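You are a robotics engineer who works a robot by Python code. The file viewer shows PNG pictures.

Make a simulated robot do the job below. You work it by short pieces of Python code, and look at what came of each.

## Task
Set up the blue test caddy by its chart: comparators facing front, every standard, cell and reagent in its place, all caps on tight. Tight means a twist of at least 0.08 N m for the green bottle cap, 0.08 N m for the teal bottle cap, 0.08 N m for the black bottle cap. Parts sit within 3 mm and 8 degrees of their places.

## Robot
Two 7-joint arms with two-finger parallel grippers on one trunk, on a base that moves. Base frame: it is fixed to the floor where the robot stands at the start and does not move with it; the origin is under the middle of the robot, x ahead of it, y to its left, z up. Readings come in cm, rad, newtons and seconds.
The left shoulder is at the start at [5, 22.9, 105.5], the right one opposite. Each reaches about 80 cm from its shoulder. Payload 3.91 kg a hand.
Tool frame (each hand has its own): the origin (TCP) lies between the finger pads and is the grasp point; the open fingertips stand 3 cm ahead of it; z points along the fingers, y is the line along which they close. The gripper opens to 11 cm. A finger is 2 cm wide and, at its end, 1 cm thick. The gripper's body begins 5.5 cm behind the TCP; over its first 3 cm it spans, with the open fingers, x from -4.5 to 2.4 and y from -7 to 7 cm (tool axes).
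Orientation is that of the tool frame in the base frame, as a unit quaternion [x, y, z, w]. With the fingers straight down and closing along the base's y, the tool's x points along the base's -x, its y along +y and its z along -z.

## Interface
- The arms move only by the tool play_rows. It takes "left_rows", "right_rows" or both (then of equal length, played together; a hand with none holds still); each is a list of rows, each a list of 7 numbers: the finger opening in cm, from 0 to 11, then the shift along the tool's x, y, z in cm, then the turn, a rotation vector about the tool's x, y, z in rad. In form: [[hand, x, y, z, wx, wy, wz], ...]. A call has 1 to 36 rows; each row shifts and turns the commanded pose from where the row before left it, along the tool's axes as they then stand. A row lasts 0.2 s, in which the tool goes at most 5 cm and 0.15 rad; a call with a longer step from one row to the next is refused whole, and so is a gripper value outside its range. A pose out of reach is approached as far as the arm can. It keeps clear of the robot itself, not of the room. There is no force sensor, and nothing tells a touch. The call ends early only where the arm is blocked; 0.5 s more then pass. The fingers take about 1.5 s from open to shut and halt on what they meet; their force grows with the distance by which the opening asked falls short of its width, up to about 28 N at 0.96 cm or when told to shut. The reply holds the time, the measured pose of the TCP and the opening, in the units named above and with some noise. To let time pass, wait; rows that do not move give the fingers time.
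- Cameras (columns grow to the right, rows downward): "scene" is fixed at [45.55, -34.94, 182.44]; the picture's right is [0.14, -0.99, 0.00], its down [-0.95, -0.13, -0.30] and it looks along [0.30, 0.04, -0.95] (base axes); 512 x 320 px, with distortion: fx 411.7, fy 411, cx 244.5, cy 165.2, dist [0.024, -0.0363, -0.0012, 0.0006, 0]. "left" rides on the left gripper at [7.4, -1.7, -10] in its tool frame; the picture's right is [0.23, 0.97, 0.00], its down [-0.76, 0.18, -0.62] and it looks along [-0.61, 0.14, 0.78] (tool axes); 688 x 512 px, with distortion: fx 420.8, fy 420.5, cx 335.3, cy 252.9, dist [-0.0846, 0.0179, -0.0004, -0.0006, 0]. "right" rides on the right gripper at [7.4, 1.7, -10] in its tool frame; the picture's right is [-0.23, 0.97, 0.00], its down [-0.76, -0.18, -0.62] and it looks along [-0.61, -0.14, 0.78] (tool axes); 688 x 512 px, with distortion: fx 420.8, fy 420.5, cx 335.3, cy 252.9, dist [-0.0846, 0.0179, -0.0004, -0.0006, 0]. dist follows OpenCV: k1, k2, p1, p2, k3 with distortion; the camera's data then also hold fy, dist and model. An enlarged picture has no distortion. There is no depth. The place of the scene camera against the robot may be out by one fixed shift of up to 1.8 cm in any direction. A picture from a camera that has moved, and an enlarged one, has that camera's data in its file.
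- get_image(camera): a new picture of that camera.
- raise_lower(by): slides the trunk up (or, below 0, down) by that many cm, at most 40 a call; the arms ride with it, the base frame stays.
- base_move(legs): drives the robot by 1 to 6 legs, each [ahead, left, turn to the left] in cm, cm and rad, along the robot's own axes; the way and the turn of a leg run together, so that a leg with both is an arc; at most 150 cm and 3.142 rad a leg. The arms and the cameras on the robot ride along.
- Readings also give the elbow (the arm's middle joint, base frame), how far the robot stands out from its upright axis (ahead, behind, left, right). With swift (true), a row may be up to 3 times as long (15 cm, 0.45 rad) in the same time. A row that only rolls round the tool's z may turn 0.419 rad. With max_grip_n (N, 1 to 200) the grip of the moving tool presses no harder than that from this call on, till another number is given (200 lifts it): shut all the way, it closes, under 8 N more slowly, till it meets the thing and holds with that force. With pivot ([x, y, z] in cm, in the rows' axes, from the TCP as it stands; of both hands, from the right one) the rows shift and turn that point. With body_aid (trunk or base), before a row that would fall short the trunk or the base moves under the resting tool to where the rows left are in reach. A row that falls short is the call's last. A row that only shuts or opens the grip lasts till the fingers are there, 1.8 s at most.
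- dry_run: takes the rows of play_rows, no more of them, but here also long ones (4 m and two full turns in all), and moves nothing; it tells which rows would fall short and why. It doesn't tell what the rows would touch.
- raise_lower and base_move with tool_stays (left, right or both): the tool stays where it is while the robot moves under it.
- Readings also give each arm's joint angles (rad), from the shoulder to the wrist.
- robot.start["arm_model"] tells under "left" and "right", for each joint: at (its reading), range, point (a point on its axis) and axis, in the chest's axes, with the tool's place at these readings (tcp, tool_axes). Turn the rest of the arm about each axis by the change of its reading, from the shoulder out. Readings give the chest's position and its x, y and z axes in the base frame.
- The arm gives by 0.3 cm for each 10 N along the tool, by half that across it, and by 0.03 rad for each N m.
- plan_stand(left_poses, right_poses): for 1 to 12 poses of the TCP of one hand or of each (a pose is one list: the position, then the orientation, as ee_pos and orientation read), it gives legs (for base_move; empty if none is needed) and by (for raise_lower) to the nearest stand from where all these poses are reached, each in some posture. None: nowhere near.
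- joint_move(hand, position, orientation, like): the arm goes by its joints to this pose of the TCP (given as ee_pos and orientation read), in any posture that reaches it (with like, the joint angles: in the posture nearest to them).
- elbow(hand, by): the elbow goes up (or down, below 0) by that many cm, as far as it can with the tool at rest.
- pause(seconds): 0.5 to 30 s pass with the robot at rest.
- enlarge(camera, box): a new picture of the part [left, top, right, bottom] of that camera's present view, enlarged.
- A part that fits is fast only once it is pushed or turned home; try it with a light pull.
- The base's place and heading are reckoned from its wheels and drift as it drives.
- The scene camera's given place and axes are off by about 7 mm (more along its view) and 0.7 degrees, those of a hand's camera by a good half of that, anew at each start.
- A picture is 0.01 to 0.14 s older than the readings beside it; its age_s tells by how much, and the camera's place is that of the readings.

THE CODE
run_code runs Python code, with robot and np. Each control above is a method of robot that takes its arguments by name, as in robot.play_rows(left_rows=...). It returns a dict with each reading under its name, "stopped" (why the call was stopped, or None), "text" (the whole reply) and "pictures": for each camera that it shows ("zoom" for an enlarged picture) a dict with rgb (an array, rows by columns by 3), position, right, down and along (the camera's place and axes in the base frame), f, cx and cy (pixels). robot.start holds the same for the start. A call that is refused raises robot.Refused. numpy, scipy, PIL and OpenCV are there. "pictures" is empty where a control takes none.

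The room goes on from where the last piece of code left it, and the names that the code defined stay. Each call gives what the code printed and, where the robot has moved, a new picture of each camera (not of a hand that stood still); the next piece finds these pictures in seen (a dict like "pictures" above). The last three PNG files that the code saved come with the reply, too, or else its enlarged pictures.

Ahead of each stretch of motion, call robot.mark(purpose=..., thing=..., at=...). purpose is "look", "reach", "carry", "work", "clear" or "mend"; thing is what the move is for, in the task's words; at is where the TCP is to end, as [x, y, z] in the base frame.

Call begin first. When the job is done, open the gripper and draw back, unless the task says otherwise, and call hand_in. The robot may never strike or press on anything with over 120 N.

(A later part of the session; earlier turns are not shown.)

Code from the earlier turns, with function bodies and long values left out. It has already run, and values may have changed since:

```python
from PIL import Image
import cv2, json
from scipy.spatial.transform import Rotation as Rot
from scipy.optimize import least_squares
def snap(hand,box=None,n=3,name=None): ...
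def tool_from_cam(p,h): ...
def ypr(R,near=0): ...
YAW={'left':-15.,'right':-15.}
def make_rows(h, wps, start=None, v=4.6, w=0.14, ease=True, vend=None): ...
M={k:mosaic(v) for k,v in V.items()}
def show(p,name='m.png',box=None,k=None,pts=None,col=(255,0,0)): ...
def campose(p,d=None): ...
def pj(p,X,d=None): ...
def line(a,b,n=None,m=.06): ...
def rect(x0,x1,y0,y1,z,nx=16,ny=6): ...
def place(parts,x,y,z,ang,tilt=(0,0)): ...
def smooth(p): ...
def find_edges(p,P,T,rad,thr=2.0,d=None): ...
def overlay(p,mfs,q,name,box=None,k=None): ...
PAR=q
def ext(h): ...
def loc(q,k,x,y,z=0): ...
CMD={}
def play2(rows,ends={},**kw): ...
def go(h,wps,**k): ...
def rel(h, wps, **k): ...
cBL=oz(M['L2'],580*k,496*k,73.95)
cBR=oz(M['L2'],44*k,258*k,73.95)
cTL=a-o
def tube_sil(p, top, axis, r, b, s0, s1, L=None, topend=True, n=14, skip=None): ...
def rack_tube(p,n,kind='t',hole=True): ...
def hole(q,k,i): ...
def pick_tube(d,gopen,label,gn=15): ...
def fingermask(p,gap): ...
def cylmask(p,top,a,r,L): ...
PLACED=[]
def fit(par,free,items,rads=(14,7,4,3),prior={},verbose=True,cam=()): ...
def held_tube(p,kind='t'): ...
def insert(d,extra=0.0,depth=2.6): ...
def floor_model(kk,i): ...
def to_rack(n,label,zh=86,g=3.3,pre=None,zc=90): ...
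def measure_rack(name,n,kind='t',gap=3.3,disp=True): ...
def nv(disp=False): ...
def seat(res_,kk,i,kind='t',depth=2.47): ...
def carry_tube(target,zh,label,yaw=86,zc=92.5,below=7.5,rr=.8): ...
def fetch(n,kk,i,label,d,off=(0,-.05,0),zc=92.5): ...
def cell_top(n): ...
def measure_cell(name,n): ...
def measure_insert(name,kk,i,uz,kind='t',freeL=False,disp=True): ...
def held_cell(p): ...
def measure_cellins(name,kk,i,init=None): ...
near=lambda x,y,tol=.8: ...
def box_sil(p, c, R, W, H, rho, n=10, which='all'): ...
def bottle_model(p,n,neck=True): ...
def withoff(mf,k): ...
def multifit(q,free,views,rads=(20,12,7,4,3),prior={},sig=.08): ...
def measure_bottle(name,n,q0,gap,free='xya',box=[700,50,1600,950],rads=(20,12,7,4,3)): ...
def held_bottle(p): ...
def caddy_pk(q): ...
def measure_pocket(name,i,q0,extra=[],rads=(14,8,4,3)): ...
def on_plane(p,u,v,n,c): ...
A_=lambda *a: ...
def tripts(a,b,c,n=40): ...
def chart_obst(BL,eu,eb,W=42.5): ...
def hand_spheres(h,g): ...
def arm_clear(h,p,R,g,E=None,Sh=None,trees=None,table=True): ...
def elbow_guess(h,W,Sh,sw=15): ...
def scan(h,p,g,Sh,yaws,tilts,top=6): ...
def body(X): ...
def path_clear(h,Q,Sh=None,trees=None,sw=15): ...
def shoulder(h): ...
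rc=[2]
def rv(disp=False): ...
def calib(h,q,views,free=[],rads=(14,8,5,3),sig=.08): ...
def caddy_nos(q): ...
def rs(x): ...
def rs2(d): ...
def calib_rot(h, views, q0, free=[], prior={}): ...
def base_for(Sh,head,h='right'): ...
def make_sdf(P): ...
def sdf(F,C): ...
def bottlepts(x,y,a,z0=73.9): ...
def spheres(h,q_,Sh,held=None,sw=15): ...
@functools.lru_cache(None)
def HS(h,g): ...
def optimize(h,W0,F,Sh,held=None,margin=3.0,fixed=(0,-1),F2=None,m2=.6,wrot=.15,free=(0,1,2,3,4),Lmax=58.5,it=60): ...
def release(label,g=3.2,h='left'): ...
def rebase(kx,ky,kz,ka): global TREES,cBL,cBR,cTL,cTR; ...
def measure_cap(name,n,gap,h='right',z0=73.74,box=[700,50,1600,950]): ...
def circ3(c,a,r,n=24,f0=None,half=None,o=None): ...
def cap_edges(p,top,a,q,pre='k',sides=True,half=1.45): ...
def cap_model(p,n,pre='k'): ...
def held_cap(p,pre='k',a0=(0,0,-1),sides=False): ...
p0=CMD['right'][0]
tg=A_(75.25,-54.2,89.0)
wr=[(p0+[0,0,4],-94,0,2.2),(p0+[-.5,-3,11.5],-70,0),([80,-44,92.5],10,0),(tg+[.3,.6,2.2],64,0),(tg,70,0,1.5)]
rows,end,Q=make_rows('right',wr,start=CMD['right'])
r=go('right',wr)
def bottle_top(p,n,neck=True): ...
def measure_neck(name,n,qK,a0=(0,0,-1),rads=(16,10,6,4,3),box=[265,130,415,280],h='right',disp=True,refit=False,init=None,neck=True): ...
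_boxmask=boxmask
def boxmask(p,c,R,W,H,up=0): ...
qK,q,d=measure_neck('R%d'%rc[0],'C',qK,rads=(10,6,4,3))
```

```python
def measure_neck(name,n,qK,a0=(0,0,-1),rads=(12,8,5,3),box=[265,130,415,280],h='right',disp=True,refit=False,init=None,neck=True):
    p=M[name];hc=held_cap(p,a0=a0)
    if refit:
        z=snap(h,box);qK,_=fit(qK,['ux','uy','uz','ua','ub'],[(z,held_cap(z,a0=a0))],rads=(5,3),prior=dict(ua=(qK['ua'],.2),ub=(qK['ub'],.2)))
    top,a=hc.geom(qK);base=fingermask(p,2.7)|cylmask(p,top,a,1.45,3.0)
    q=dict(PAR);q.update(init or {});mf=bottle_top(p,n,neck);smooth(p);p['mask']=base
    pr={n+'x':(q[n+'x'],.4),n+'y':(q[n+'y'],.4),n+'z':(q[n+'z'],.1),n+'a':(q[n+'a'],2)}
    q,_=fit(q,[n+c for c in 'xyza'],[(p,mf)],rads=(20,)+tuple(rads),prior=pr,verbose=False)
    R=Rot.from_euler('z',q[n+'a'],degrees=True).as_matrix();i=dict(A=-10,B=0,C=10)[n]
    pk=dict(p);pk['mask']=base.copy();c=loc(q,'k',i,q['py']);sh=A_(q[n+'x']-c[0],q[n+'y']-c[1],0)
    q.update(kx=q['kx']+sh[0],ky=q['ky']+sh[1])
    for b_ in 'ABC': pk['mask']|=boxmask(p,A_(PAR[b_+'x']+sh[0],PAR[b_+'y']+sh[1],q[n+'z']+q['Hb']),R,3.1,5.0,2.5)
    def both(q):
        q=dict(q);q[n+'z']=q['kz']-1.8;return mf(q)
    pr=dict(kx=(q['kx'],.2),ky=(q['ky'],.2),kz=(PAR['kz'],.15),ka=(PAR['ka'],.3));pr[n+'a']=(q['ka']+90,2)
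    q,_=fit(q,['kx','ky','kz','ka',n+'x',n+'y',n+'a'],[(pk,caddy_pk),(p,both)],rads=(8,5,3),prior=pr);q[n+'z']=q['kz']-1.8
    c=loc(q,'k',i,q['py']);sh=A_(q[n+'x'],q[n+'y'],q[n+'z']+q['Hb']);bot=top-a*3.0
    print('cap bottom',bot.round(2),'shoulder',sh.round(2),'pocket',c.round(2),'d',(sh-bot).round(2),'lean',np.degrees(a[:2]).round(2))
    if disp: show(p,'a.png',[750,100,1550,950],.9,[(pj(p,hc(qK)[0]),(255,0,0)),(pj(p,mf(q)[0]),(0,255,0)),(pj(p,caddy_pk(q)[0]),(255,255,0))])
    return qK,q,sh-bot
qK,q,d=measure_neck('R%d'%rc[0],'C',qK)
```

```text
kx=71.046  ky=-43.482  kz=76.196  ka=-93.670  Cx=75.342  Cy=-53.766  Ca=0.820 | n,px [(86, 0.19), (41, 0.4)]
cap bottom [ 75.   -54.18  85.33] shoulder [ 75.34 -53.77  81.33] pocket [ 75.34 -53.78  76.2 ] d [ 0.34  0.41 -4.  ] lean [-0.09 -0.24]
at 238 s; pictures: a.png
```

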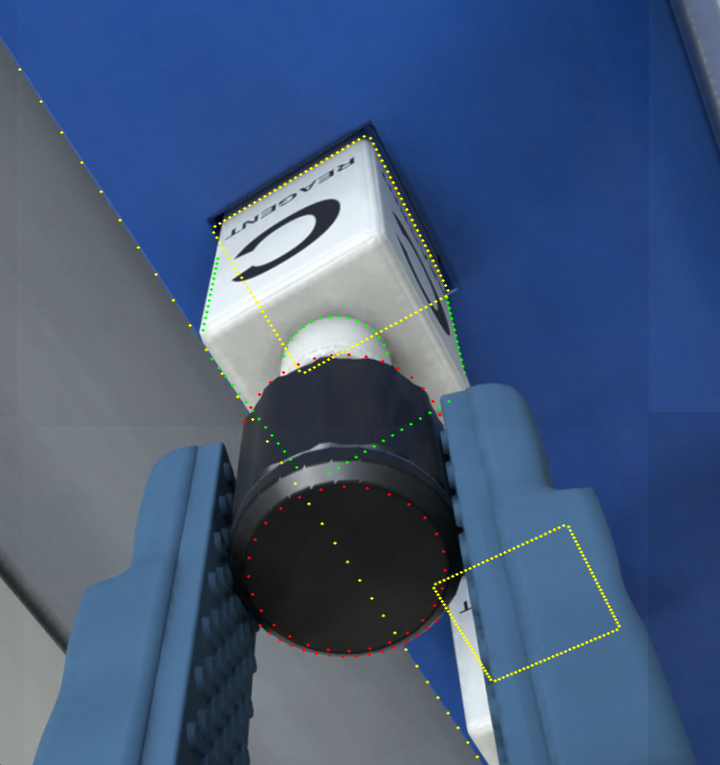

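```python
def measure_neck(name,n,qK,a0=(0,0,-1),rads=(20,12,8,5,3),box=[265,130,415,280],h='right',disp=True,refit=False,init=None,neck=True):
    p=M[name];hc=held_cap(p,a0=a0)
    if refit:
        z=snap(h,box);qK,_=fit(qK,['ux','uy','uz','ua','ub'],[(z,held_cap(z,a0=a0))],rads=(5,3),prior=dict(ua=(qK['ua'],.2),ub=(qK['ub'],.2)))
    top,a=hc.geom(qK);p['mask']=fingermask(p,2.7)|cylmask(p,top,a,1.45,3.0)
    q=dict(PAR);q.update(init or {});mf=bottle_top(p,n,neck)
    pr={n+'x':(q[n+'x'],.4),n+'y':(q[n+'y'],.4),n+'z':(q[n+'z'],.02),n+'a':(q[n+'a'],1.5)}
    q,_=fit(q,[n+c for c in 'xyza'],[(p,mf)],rads=rads,prior=pr)
    sh=A_(q[n+'x'],q[n+'y'],q[n+'z']+q['Hb']);bot=top-a*3.0
    print('cap bottom',bot.round(2),'shoulder',sh.round(2),'d',(sh-bot).round(2),'lean',np.degrees(a[:2]).round(2))
    if disp: show(p,'a.png',[850,150,1450,850],1.1,[(pj(p,hc(qK)[0]),(255,0,0)),(pj(p,mf(q)[0]),(0,255,0))])
    return qK,q,sh-bot
qK,q,d=measure_neck('R%d'%rc[0],'C',qK,init=dict(Cx=75.2,Cy=-54.1))
```

```text
Cx=75.207  Cy=-53.955  Cz=74.995  Ca=-3.224 | n,px [(47, 0.14)]
cap bottom [ 75.   -54.18  85.33] shoulder [ 75.21 -53.96  81.93] d [ 0.21  0.22 -3.4 ] lean [-0.09 -0.24]
at 238 s; pictures: a.png
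```

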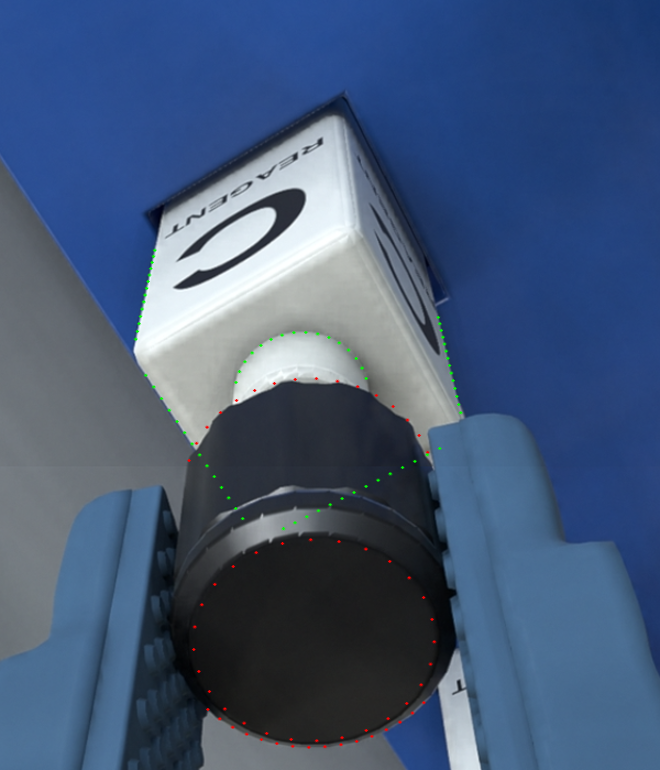

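```python
r=rel('right',[([d[0],d[1],-.7],0,0,.7),([d[0],d[1],d[2]+.8],0,0,.8)])
qK2,q,d=measure_neck(rv(),'C',qK,init=q,neck=False,refit=True)
```

```text
right t 238.9 cmd [ 75.46 -53.98  86.4 ] [70. -0.  0.] | cam-cmd [-0.19 -0.05  0.01] ee-cmd [-0.09  0.21  0.02] dang [-0.18  0.14  0.08] gap 2.68 q [1.73, 1.19, -1.75, 2.24, -1.54, 1.51, -2.71] trunk 105.53
ux=0.065  uy=0.001  uz=0.770  ua=-0.131  ub=0.259 | n,px [(34, 0.93)]
Cx=75.309  Cy=-54.029  Cz=74.991  Ca=-5.843 | n,px [(21, 0.05)]
cap bottom [ 75.26 -54.07  82.65] shoulder [ 75.31 -54.03  81.93] d [ 0.05  0.05 -0.72] lean [-0.26 -0.19]
at 239 s; pictures: scene, right, a.png
```

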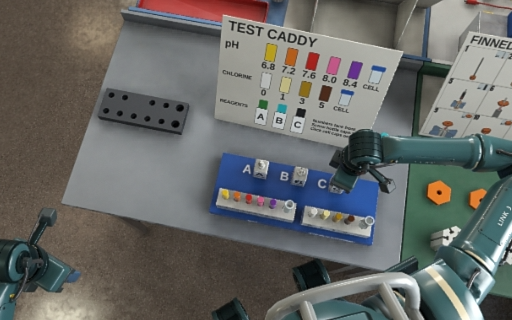

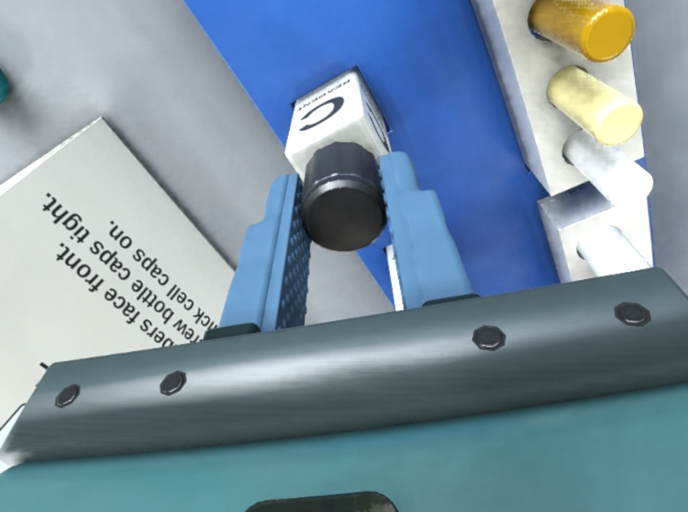

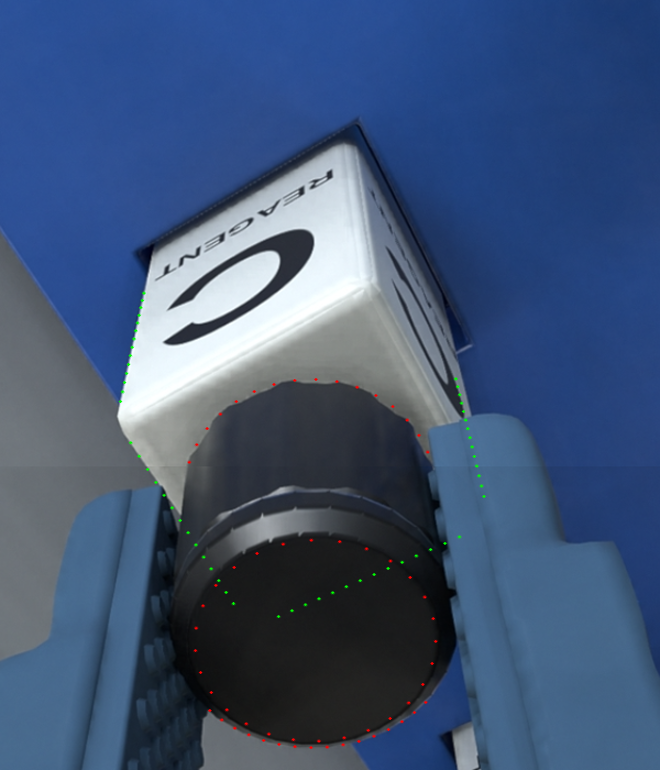

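```python
def static_model(q):
    parts=[line([-q['Lk']/2,q['Wk']/2,0],[q['Lk']/2,q['Wk']/2,0],60),line([q['Lk']/2,-q['Wk']/2,0],[q['Lk']/2,q['Wk']/2,0],24),line([-q['Lk']/2,-q['Wk']/2,0],[-q['Lk']/2,q['Wk']/2,0],24)]
    P,T=place(parts,q['kx'],q['ky'],q['kz'],q['ka']);return P,T
def relmotion(n1,n2,h='right'):
    # true camera shift between two nearby views, from features cast onto a simple scene
    a,b=M[n1],M[n2];g1=cv2.cvtColor(a['rgb'],cv2.COLOR_RGB2GRAY);g2=cv2.cvtColor(b['rgb'],cv2.COLOR_RGB2GRAY)
    m=(255*(1-cv2.dilate(fingermask(a,2.7)|a.get('mask',0),np.ones((41,41),'u1')))).astype('u1');m[:70]=0;m[:,:80]=0;m[:,-80:]=0
    f=cv2.goodFeaturesToTrack(g1,300,.03,12,mask=m)[:,0]
    # keep the print on the chart only (known plane)
    nrm=np.cross(cBR-cBL,cTL-cBL);nrm/=np.linalg.norm(nrm);X=np.array([on_plane(a,u,v,nrm,cBL) for u,v in f])
    s_=(X-cBL)@(cBR-cBL)/np.linalg.norm(cBR-cBL)**2;ok=(X[:,2]>74.6)&(X[:,2]<99)&(s_>.02)&(s_<.98)&((X-campose(a)[0])@campose(a)[1][:,2]>3)
    f,X=f[ok],X[ok];g=pj(b,X).astype('f4')
    f2,st,_=cv2.calcOpticalFlowPyrLK(g1,g2,f.astype('f4'),g.copy(),winSize=(21,21),maxLevel=2,flags=cv2.OPTFLOW_USE_INITIAL_FLOW);ok=st[:,0]>0
    o,R=campose(b)
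    def rs(x):
        c=(X[ok]-o-x[:3])@(Rot.from_rotvec(x[3:]).as_matrix()@R);return np.r_[(np.c_[b['f']*c[:,0]/c[:,2]+b['cx'],b['f']*c[:,1]/c[:,2]+b['cy']]-f2[ok]).ravel(),x[3:]/.002]
    r=least_squares(rs,np.zeros(6),loss='soft_l1',f_scale=.5);t1,R1=tool_from_cam(a,h);t2,R2=tool_from_cam(b,h);Rr=Rot.from_rotvec(r.x[3:]).as_matrix()
    t2c=o+r.x[:3]+Rr@(t2-o);dR=Rot.from_matrix(Rr@R2@R1.T).as_rotvec()
    print('n',ok.sum(),'px',np.median(np.abs(r.fun)).round(2),'true tool shift',(t2c-t1).round(3),'turn deg',np.degrees(dR).round(3),'| reported',(t2-t1).round(2));return t2c-t1,np.degrees(dR)
n1='R%d'%rc[0]
robot.mark(purpose='work',thing='black bottle cap',at=[75.5,-54,85.7])
r=rel('right',[([.03,.03,-.52],0,0,.3)])
n2=rv();qK2,q,d=measure_neck(n2,'C',qK,init=q,neck=False,refit=True);relmotion(n1,n2);
```

```text
right t 239.6 cmd [ 75.49 -53.95  85.88] [70. -0.  0.] | cam-cmd [-0.2  -0.05  0.51] ee-cmd [-0.11  0.21  0.52] dang [-0.19  0.19  0.01] gap 2.69 q [1.72, 1.19, -1.75, 2.24, -1.55, 1.51, -2.72] trunk 105.51
ux=0.063  uy=-0.018  uz=0.786  ua=-0.150  ub=0.162 | n,px [(35, 1.43)]
Cx=75.323  Cy=-54.012  Cz=74.990  Ca=-6.070 | n,px [(21, 0.06)]
cap bottom [ 75.29 -54.05  82.61] shoulder [ 75.32 -54.01  81.92] d [ 0.03  0.04 -0.68] lean [-0.26 -0.27]
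n 117 px 0.03 true tool shift [ 0.008  0.019 -0.02 ] turn deg [ 0.004 -0.07   0.006] | reported [ 0.02  0.02 -0.02]
at 240 s; pictures: scene, a.png
```

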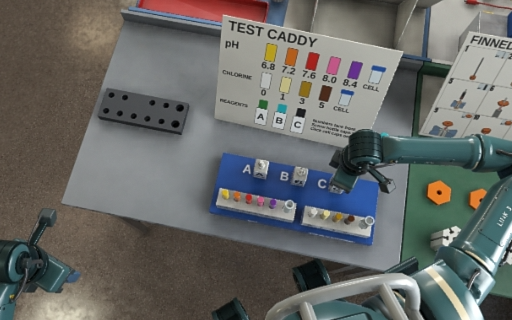

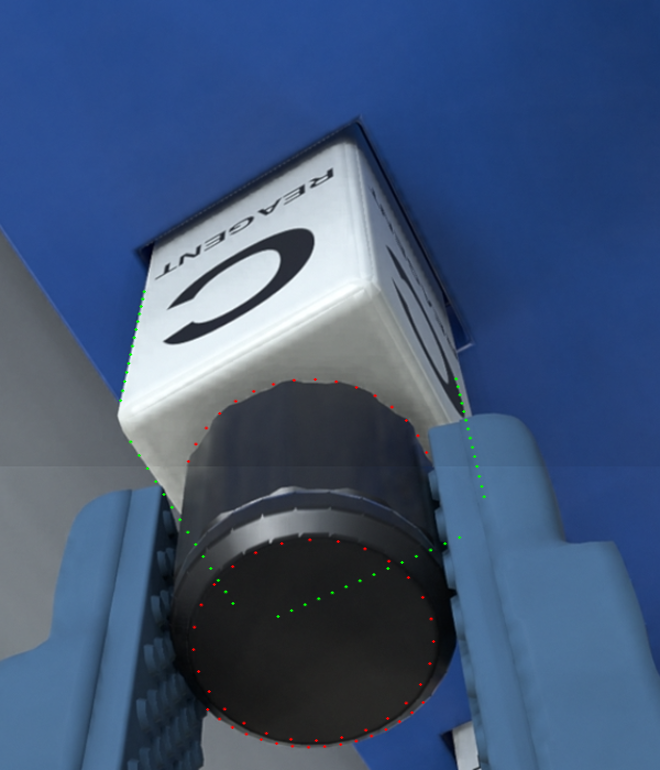

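```python
def turn(h,deg,step=.3,g=0,**kw):
    a=np.radians(deg);n=int(np.ceil(abs(a)/step))+1;w=np.ones(n);w[0]=w[-1]=.5;w=w/w.sum()*a
    e=np.r_[0,0,0,YAW[h]-deg];return play2({h:[[g,0,0,0,0,0,float(x)] for x in w]},{h:e},**kw)
zk0=snap('right',[285,130,405,260])
r=turn('right',180)
zk1=snap('right',[285,130,405,260]);n3=rv()
Image.fromarray(np.hstack([zk0['rgb'][:,100:600],zk1['rgb'][:,100:600]])).save('b.png')
qK2,q,d=measure_neck(n3,'C',qK,init=q,neck=False,refit=True)
```

```text
right t 242.4 cmd [ 75.49 -53.95  85.88] [-110.   -0.    0.] | cam-cmd [0.05 0.07 0.32] ee-cmd [-0.21 -0.    0.26] dang [ 0.26 -0.14 -0.  ] gap 2.7 q [1.77, 1.19, -1.8, 2.25, -1.54, 1.49, 0.42] trunk 105.34
ux=0.211  uy=0.005  uz=0.531  ua=0.006  ub=0.033 | n,px [(40, 0.58)]
Cx=75.413  Cy=-53.986  Cz=74.990  Ca=-6.041 | n,px [(18, 0.48)]
cap bottom [ 75.61 -53.68  82.67] shoulder [ 75.41 -53.99  81.92] d [-0.2  -0.31 -0.75] lean [-0.02 -0.15]
at 242 s; pictures: scene, right, b.png, a.png
```

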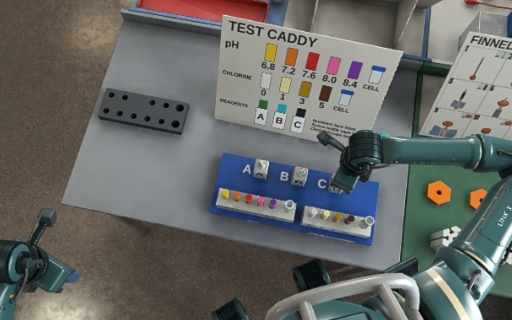

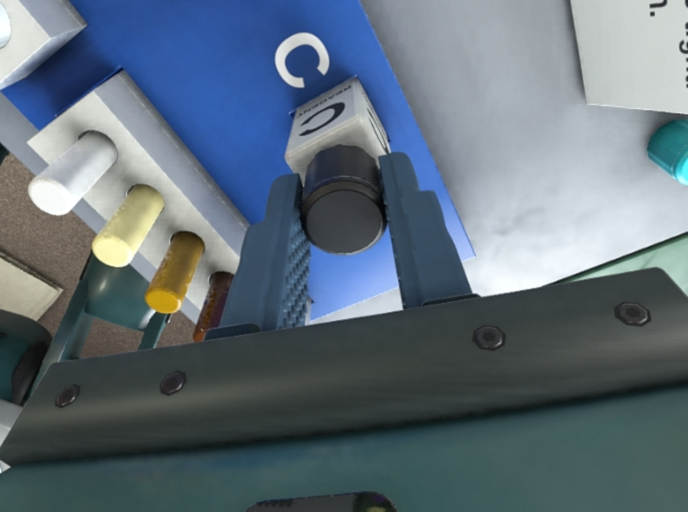

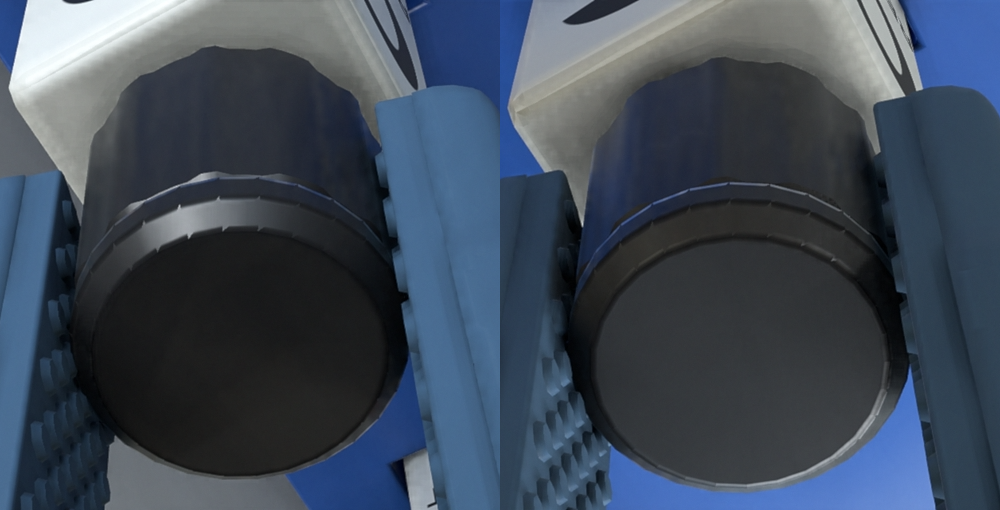

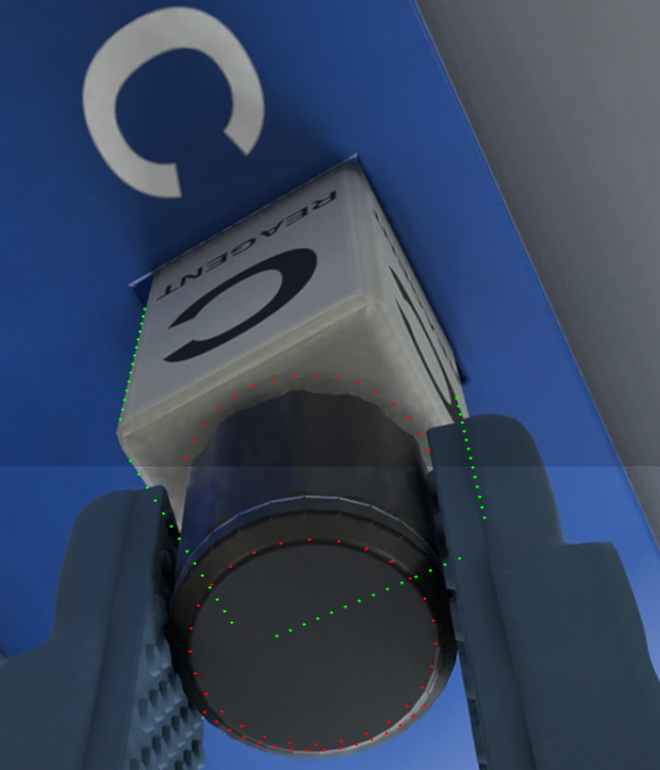

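```python
outs=[]
for z_,init in((zk0,dict(ux=.07,uz=.77)),(zk1,dict(ux=-.03,uz=.77))):
    qq=dict(qK,**init);hc=held_cap(z_)
    qq,_=fit(qq,['ux','uy','uz','ua','ub'],[(z_,hc)],rads=(8,5,4,3),prior=dict(ua=(0,.5),ub=(0,.5)))
    top,a=hc.geom(qq);print('top',top.round(2));outs.append(qq)
    show(z_,'t.png',[100,0,600,510],1,pj(z_,hc(qq)[0]));outs.append(np.array(Image.open('t.png')))
Image.fromarray(np.hstack([outs[1],outs[3]])).save('t.png')
p=M[n3];p['mask']=fingermask(p,2.7)
qq=dict(PAR,clz=PAR['kz']+2.8)
for c_,k_ in PLACED: p['mask']|=cylmask(p,c_+[0,0,PAR['L'+k_]-2.45],[0,0,1.],PAR['r'+k_]+.15,PAR['L'+k_]-2.45) if ((c_-campose(p)[0])@campose(p)[1][:,2])>8 else 0
p['mask']|=boxmask(p,A_(75.3,-54,81.9),np.eye(3),3.6,5,3.5)
def cl_rect(q): return place(rect(-q['Lc']/2,q['Lc']/2,-q['Wc']/2,q['Wc']/2,2.8,24,10),q['clx'],q['cly'],q['kz'],q['cla'])
qq,_=fit(qq,['kx','ky','kz','ka','clx','cly'],[(p,static_model),(p,cl_rect)],rads=(14,8,5,3),prior=dict(ka=(PAR['ka'],.3),clx=(PAR['clx'],.3),cly=(PAR['cly'],.3),ky=(PAR['ky'],.3)))
overlay(p,[static_model,cl_rect],qq,'b.png')
```

```text
ux=0.105  uy=-0.044  uz=0.804  ua=-1.283  ub=-0.034 | n,px [(37, 0.67)]
top [ 75.29 -54.11  85.59]
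ux=0.115  uy=-0.004  uz=0.566  ua=-1.686  ub=0.334 | n,px [(52, 0.27)]
top [ 75.57 -53.77  85.64]
kx=71.182  ky=-43.609  kz=76.927  ka=-93.791  clx=65.802  cly=-54.411 | n,px [(28, 0.18), (27, 0.14)]
at 242 s; pictures: t.png, b.png
```

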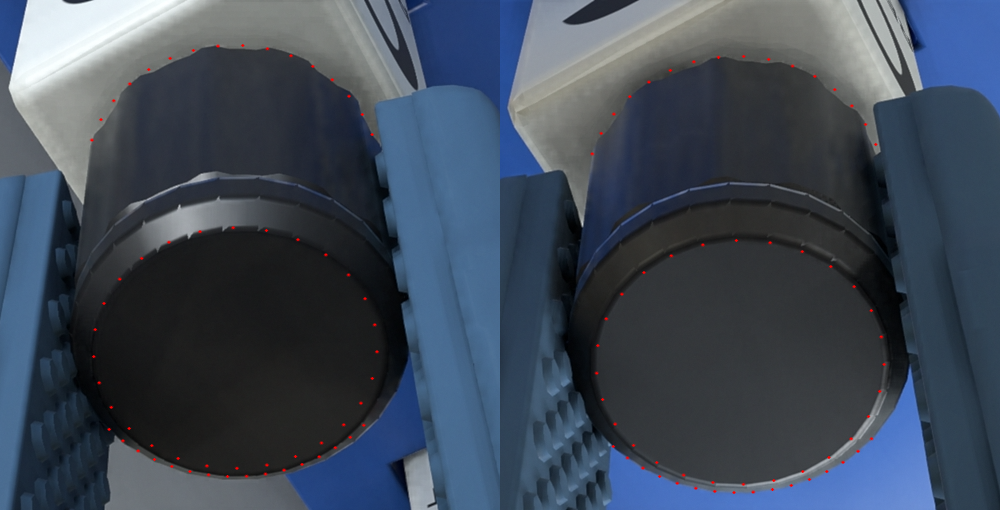

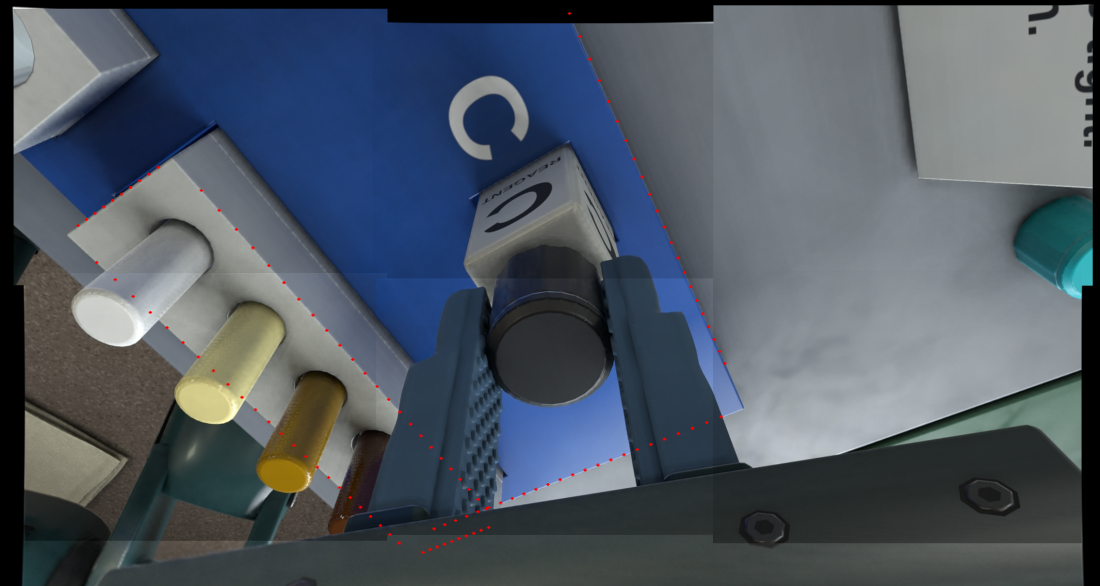

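```python
r=turn('right',140)
zk2=snap('right',[285,130,405,260]);n4=rv()
Image.fromarray(np.hstack([zk1['rgb'][:,100:600],zk2['rgb'][:,100:600]])).save('b.png')
show(M[n4],'a.png',[800,150,1500,900],1)
```

```text
right t 245.0 cmd [ 75.49 -53.95  85.88] [-250.   -0.    0.] | cam-cmd [-0.04 -0.14  0.19] ee-cmd [-0.18 -0.    0.21] dang [-0.14  0.13  0.36] gap 2.71 q [1.75, 1.19, -1.78, 2.24, -1.54, 1.5, 2.87] trunk 105.19
at 245 s; pictures: scene, right, b.png, a.png
```

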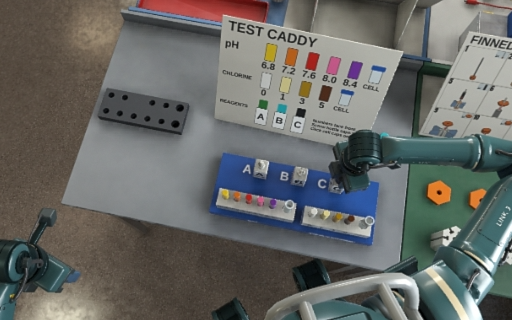

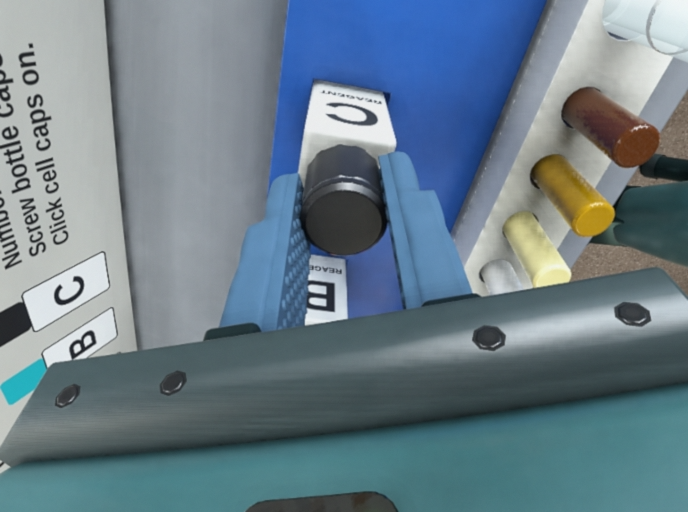

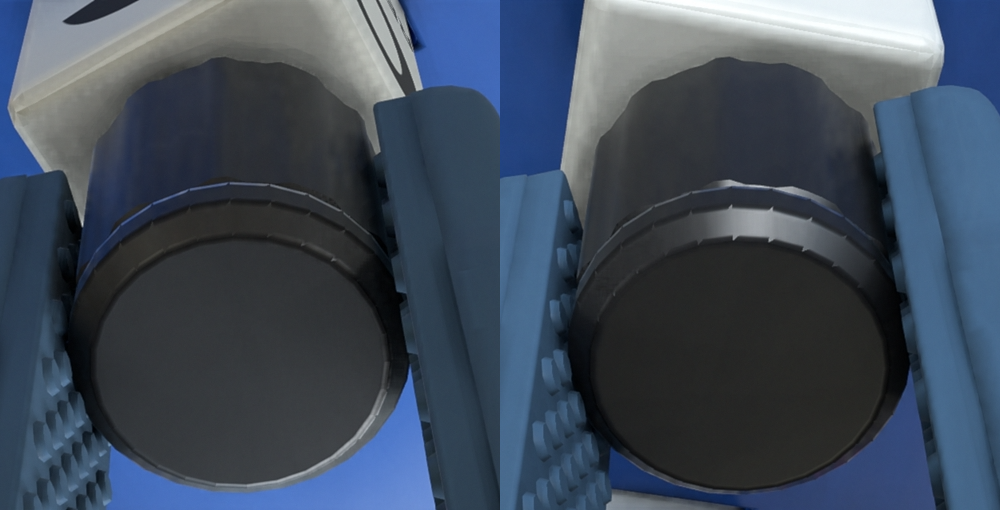

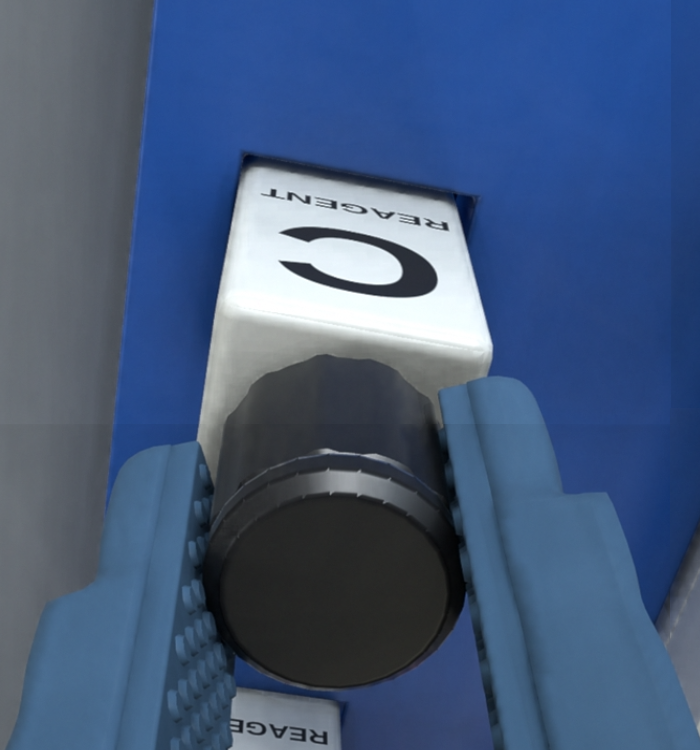

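```python
def height_in_view(name,show_=None,h='right'):
    p=M[name];p['mask']=fingermask(p,2.7);o,Rc_=campose(p)
    for c_,k_ in PLACED:
        if (c_+[0,0,4]-o)@Rc_[:,2]>5: p['mask']|=cylmask(p,c_+[0,0,PAR['L'+k_]-2.45],[0,0,1.],PAR['r'+k_]+.25,PAR['L'+k_]-2.45)
    for b_ in 'ABC': p['mask']|=boxmask(p,A_(PAR[b_+'x'],PAR[b_+'y'],81.9),np.eye(3),3.9,5,3.7)
    def rects(q):
        a=place(rect(-q['Lc']/2,q['Lc']/2,-q['Wc']/2,q['Wc']/2,2.8,30,12),q['clx'],q['cly'],q['kz'],q['cla'])
        b=place(rect(-q['Lc']/2-1.5,q['Lc']/2+1.5,-q['Wc']/2,q['Wc']/2,2.8,30,12),q['phx'],q['phy'],q['kz'],q['pha'])
        return np.vstack([a[0],b[0]]),np.vstack([a[1],b[1]])
    def allm(q):
        a=static_model(q);b=rects(q);return np.vstack([a[0],b[0]])+[q['ox'],q['oy'],q['oz']],np.vstack([a[1],b[1]])
    qq,_=fit(dict(REF,ox=0,oy=0,oz=0),['ox','oy','oz'],[(p,allm)],rads=(20,12,8,5,3),prior=dict(ox=(0,.3),oy=(0,.3),oz=(0,.3)))
    if show_: overlay(p,[allm],qq,show_)
    return A_(qq['ox'],qq['oy'],qq['oz'])
REF=dict(PAR);REF.update({k_:qq[k_] for k_ in('kx','ky','kz','ka','clx','cly')})
REF.update(phx=PAR['phx']+qq['clx']-PAR['clx'],phy=PAR['phy']+qq['cly']-PAR['cly'])
for nm,uz in((n2,.78),(n3,.57),(n4,.55)):
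    o=height_in_view(nm,'t%s.png'%nm if nm!=n3 else None);tp,_=tool_from_cam(M[nm],'right');print(nm,'tcp in ref',(tp-o).round(2),'cap top above caddy',round(tp[2]-o[2]-uz-REF['kz'],2))
```

```text
ox=-0.280  oy=-0.223  oz=-0.136 | n,px [(46, 0.23)]
R17 tcp in ref [ 75.56 -53.78  86.53] cap top above caddy 8.82
ox=0.000  oy=0.000  oz=-0.000 | n,px [(61, 0.15)]
R18 tcp in ref [ 75.53 -53.88  86.2 ] cap top above caddy 8.71
ox=-0.176  oy=0.021  oz=-0.022 | n,px [(43, 0.26)]
R19 tcp in ref [ 75.62 -54.11  86.1 ] cap top above caddy 8.62
at 245 s; pictures: tR17.png, tR19.png
```

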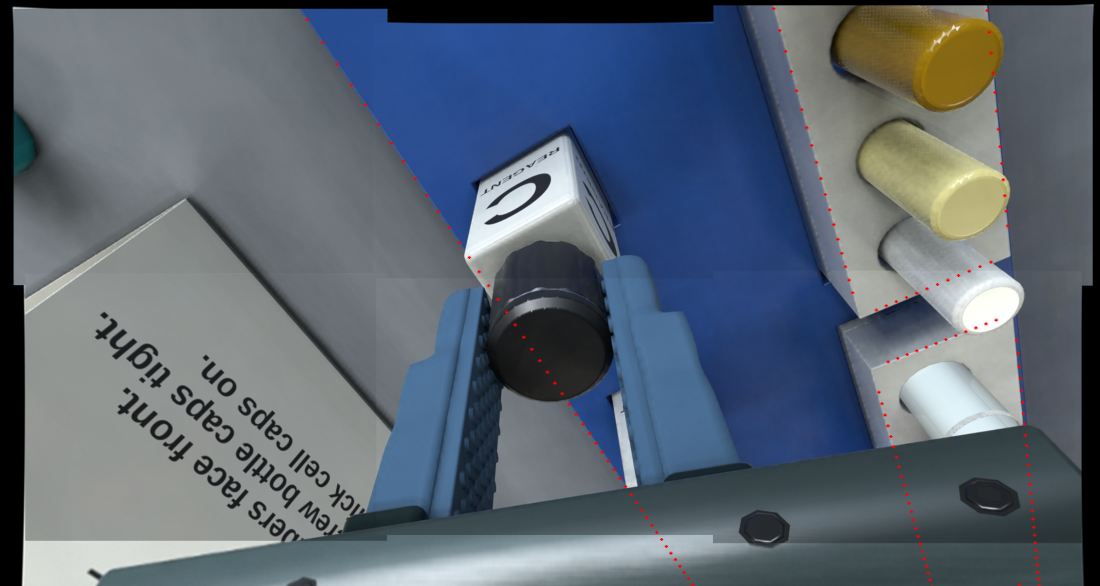

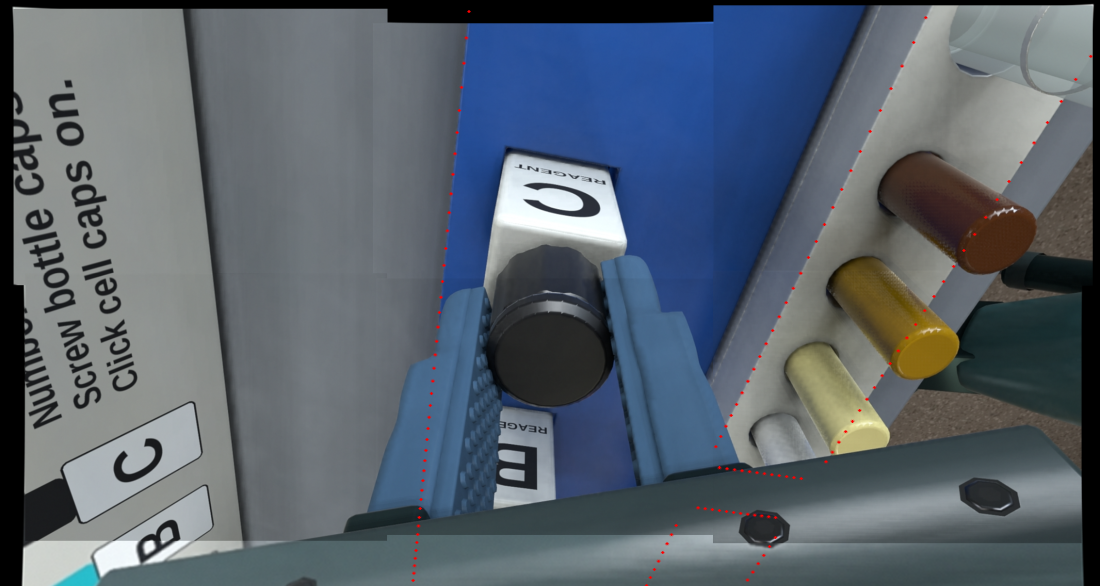

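```python
def rib_phase(z,qq):
    # rib angle of the cap in the hand, from the wavy outline of its lower rim
    hc=held_cap(z);top,a=hc.geom(qq);o=campose(z)[0];tp,tR=tool_from_cam(z,z['hand'])
    P,T=circ3(top-a*3.0,a,1.39,90,np.pi,1.05,o);e,n,ok=find_edges(z,P,T,9,thr=1.)
    rad=P-(top-a*3.0);ang=np.arctan2(rad@tR[:,1],rad@tR[:,0])
    out=np.sign(((pj(z,P+.01*rad)-pj(z,P))*n).sum(1));dv=((e-pj(z,P))*n).sum(1)*out
    best=None
    for N in(12,14,16):
        A=np.c_[np.cos(N*ang),np.sin(N*ang),np.ones_like(ang),ang,ang**2][ok];c,res,*_=np.linalg.lstsq(A,dv[ok],rcond=None)
        if best is None or res[0]<best[0]: best=(res[0],N,np.degrees(np.arctan2(c[1],c[0]))/N,np.hypot(c[0],c[1]))
    return best[1],round(best[2],1),round(best[3],2)
def cap_state(init,h='right'):
    z=snap(h,[285,130,405,260]);hc=held_cap(z)
    qq,_=fit(init,['ux','uy','uz','ua','ub'],[(z,hc)],rads=(14,8,5,3),prior=dict(ua=(-.5,.7),ub=(0,.7)))
    nm=rv();o=height_in_view(nm);tp,_=tool_from_cam(M[nm],h)
    print('ribs',rib_phase(z,qq),'tcp in ref',(tp-o).round(2),'cap top above caddy',round(tp[2]-o[2]-qq['uz']-REF['kz'],2))
    show(z,'t.png',[100,0,600,510],1,pj(z,hc(qq)[0]));return qq,np.array(Image.open('t.png'))
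for z_,qq in((zk0,outs[0]),(zk1,outs[2]),(zk2,outs[2])): print(rib_phase(z_,qq))
robot.mark(purpose='work',thing='black bottle cap',at=[75.4,-53.9,85.8])
R=CMD['right'][1];sh=R.T@[-.1,0,0]
rows=[[3.7,0,0,0,0,0,0],[3.7,float(sh[0]),float(sh[1]),0,0,0,0]]
a=np.radians(320);w=np.ones(15);w[0]=w[-1]=.5;w=w/w.sum()*a
rows+=[[3.7,0,0,0,0,0,-float(x)] for x in w]+[[0,0,0,0,0,0,0]]
r=play2({'right':rows},{'right':np.r_[0,0,0,70]},max_grip_n=12)
s0,i0=cap_state(dict(qK,ux=.05,uz=.35))
r=turn('right',160)
s1,i1=cap_state(s0)
Image.fromarray(np.hstack([i0,i1])).save('t.png')
```

```text
(12, np.float64(2.8), np.float64(2.31))
(12, np.float64(6.3), np.float64(1.92))
(12, np.float64(7.2), np.float64(2.26))
right t 250.1 cmd [ 75.39 -53.95  85.88] [70. -0.  0.] | cam-cmd [-0.09 -0.07 -0.21] ee-cmd [ 0.    0.12 -0.02] dang [0.04 0.24 0.2 ] gap 2.75 q [1.71, 1.19, -1.75, 2.24, -1.56, 1.49, -2.72] trunk 105.56
ux=0.158  uy=-0.012  uz=0.387  ua=-1.861  ub=-0.467 | n,px [(41, 0.56)]
ox=-0.174  oy=0.868  oz=-0.305 | n,px [(48, 0.39)]
ribs (12, np.float64(-4.7), np.float64(2.37)) tcp in ref [ 75.47 -54.89  85.98] cap top above caddy 8.67
right t 252.7 cmd [ 75.39 -53.95  85.88] [-90.  -0.  -0.] | cam-cmd [-0.02  0.21 -0.04] ee-cmd [-0.03  0.12 -0.02] dang [-0.21  0.26  0.05] gap 2.75 q [1.73, 1.19, -1.78, 2.24, -1.56, 1.49, 0.08] trunk 105.52
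ux=0.089  uy=0.001  uz=0.468  ua=-1.997  ub=0.531 | n,px [(55, 0.15)]
ox=-0.157  oy=0.046  oz=-0.147 | n,px [(61, 0.71)]
ribs (12, np.float64(-5.4), np.float64(1.38)) tcp in ref [ 75.53 -53.79  85.99] cap top above caddy 8.59
at 253 s; pictures: scene, right, t.png
```

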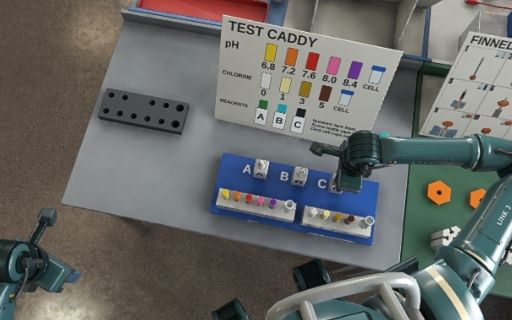

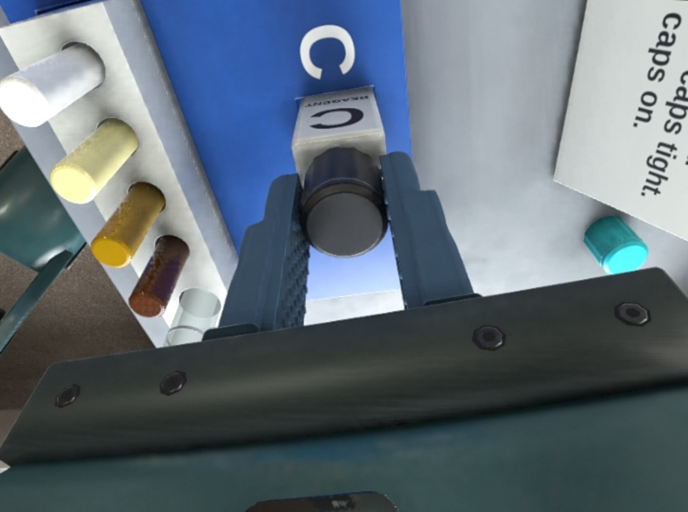

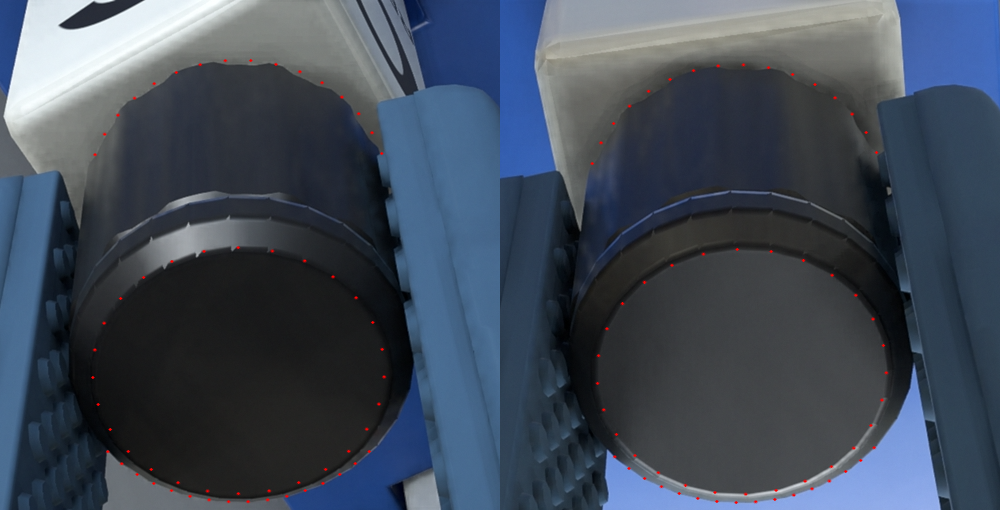

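```python
import inspect
robot.mark(purpose='work',thing='black bottle cap',at=CMD['right'][0].round(1).tolist())
r=turn('right',135,max_grip_n=12)
print(r['text'][:900])
s2,im=cap_state(s1)
print({k:round(float(s2[k]),2) for k in ['ux','uy','uz','ua','ub']})
```

```text
right t 254.8 cmd [ 75.39 -53.95  85.88] [-225.   -0.    0.] | cam-cmd [ 0.07 -0.16 -0.08] ee-cmd [-0.02  0.11 -0.02] dang [-0.28 -0.21  0.22] gap 2.73 q [1.76, 1.18, -1.79, 2.24, -1.55, 1.5, 2.44] trunk 105.03
clock: 254.8
left_ee_pos: [44.76, 2.3, 99.13]
left_orientation: [0.983, -0.183, 0.002, 0.0]
left_finger_gap: 5.2
left_joint angles: [2.26, 1.218, -1.993, 1.789, -1.299, 1.742, -0.421]
left_elbow: [15.36, -1.3, 112.41]
right_ee_pos: [75.37, -53.84, 85.86]
right_orientation: [0.923, -0.386, 0.001, 0.002]
right_finger_gap: 2.73
right_joint angles: [1.758, 1.185, -1.791, 2.244, -1.546, 1.496, 2.442]
right_elbow: [75.85, -83.47, 106.94]
right joints allow a turn about the tool's z of: [0.524, -5.411]
trunk travel left (down, up): [-27.4, 22.9]
robot x, y, heading: [31.84, -51.66, 0.601]
stands out: [49.5, 29.5, 57.9, 57.2]
chest position: [31.86, -52.02, 105.03]
chest axes: [[0.8258, 0.5639, 0.0001], [-0.5639, 0.8258, 0.0002], [0.0, -0.0002, 1.0]]
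ux=0.159  uy=-0.013  uz=0.426  ua=-2.673  ub=-0.543 | n,px [(46, 0.71)]
ox=-0.126  oy=0.015  oz=-0.193 | n,px [(63, 0.5)]
ribs (12, np.float64(-3.9), np.float64(2.21)) tcp in ref [ 75.59 -54.13  86.  ] cap top above caddy 8.65
{'ux': 0.16, 'uy': -0.01, 'uz': 0.43, 'ua': -2.67, 'ub': -0.54}
at 255 s; pictures: scene, right, t.png
```

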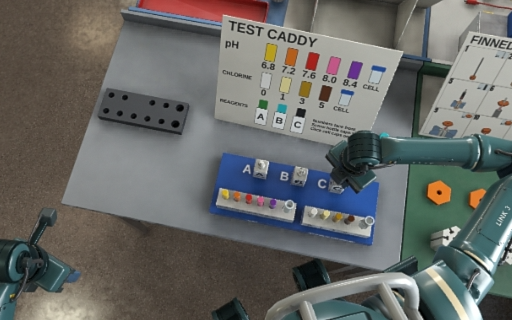

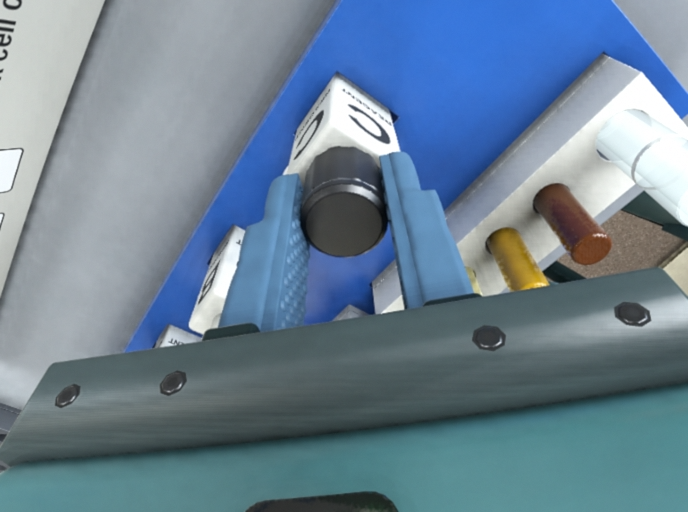

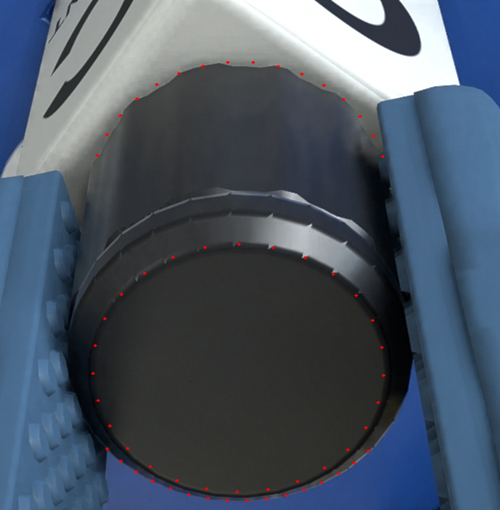

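```python
print(list(M.keys())[-14:])
z=snap('right',[260,50,440,230]); Image.fromarray(z['rgb']).save('a.png')
r=robot.enlarge(camera='scene',box=[300,140,380,215]); Image.fromarray(r['pictures']['zoom']['rgb']).save('b.png')
```

```text
['R9', 'R10', 'R11', 'R12', 'R13', 'R14', 'R15', 'R16', 'R17', 'R18', 'R19', 'R20', 'R21', 'R22']
at 255 s; pictures: a.png, b.png
```

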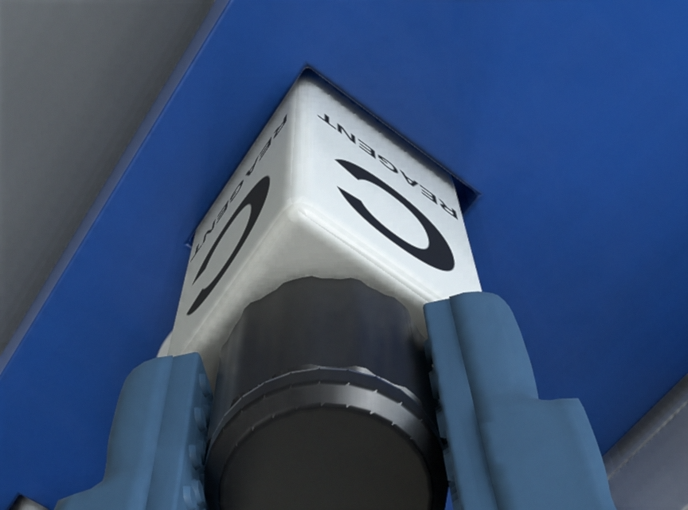

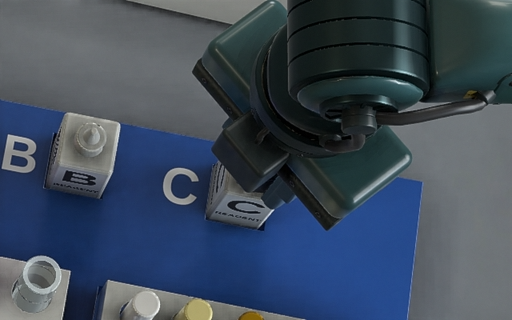

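```python
for n in ['R%d'%i for i in range(15,23)]:
    p=M[n];tp,tR=tool_from_cam(p,'right');print(n,tp.round(2),np.round(ypr(tR,-90),1),p['r']['clock'] if 'r' in p else None,p.get('gap'))
im=np.array(Image.open('b.png'))
a=cv2.resize(im[100:210,30:140],None,fx=5,fy=5,interpolation=cv2.INTER_CUBIC);b=cv2.resize(im[135:245,185:295],None,fx=5,fy=5,interpolation=cv2.INTER_CUBIC)
Image.fromarray(np.hstack([a,b])).save('c.png')
```

```text
R15 [ 75.01 -54.12  89.09] [69.8  0.2  0.1] None 2.68
R16 [ 75.27 -54.03  86.42] [69.8  0.1  0.1] None 2.68
R17 [ 75.28 -54.    86.39] [69.8  0.2  0. ] None 2.69
R18 [ 75.53 -53.88  86.2 ] [-109.7   -0.1   -0. ] None 2.7
R19 [ 75.45 -54.09  86.08] [-250.1    0.1    0.4] None 2.71
R20 [ 75.3  -54.02  85.67] [70.   0.2  0.2] None 2.75
R21 [ 75.37 -53.74  85.84] [-90.2   0.3   0. ] None 2.75
R22 [ 75.46 -54.11  85.81] [-225.3   -0.2    0.2] None 2.73
at 255 s; pictures: c.png
```

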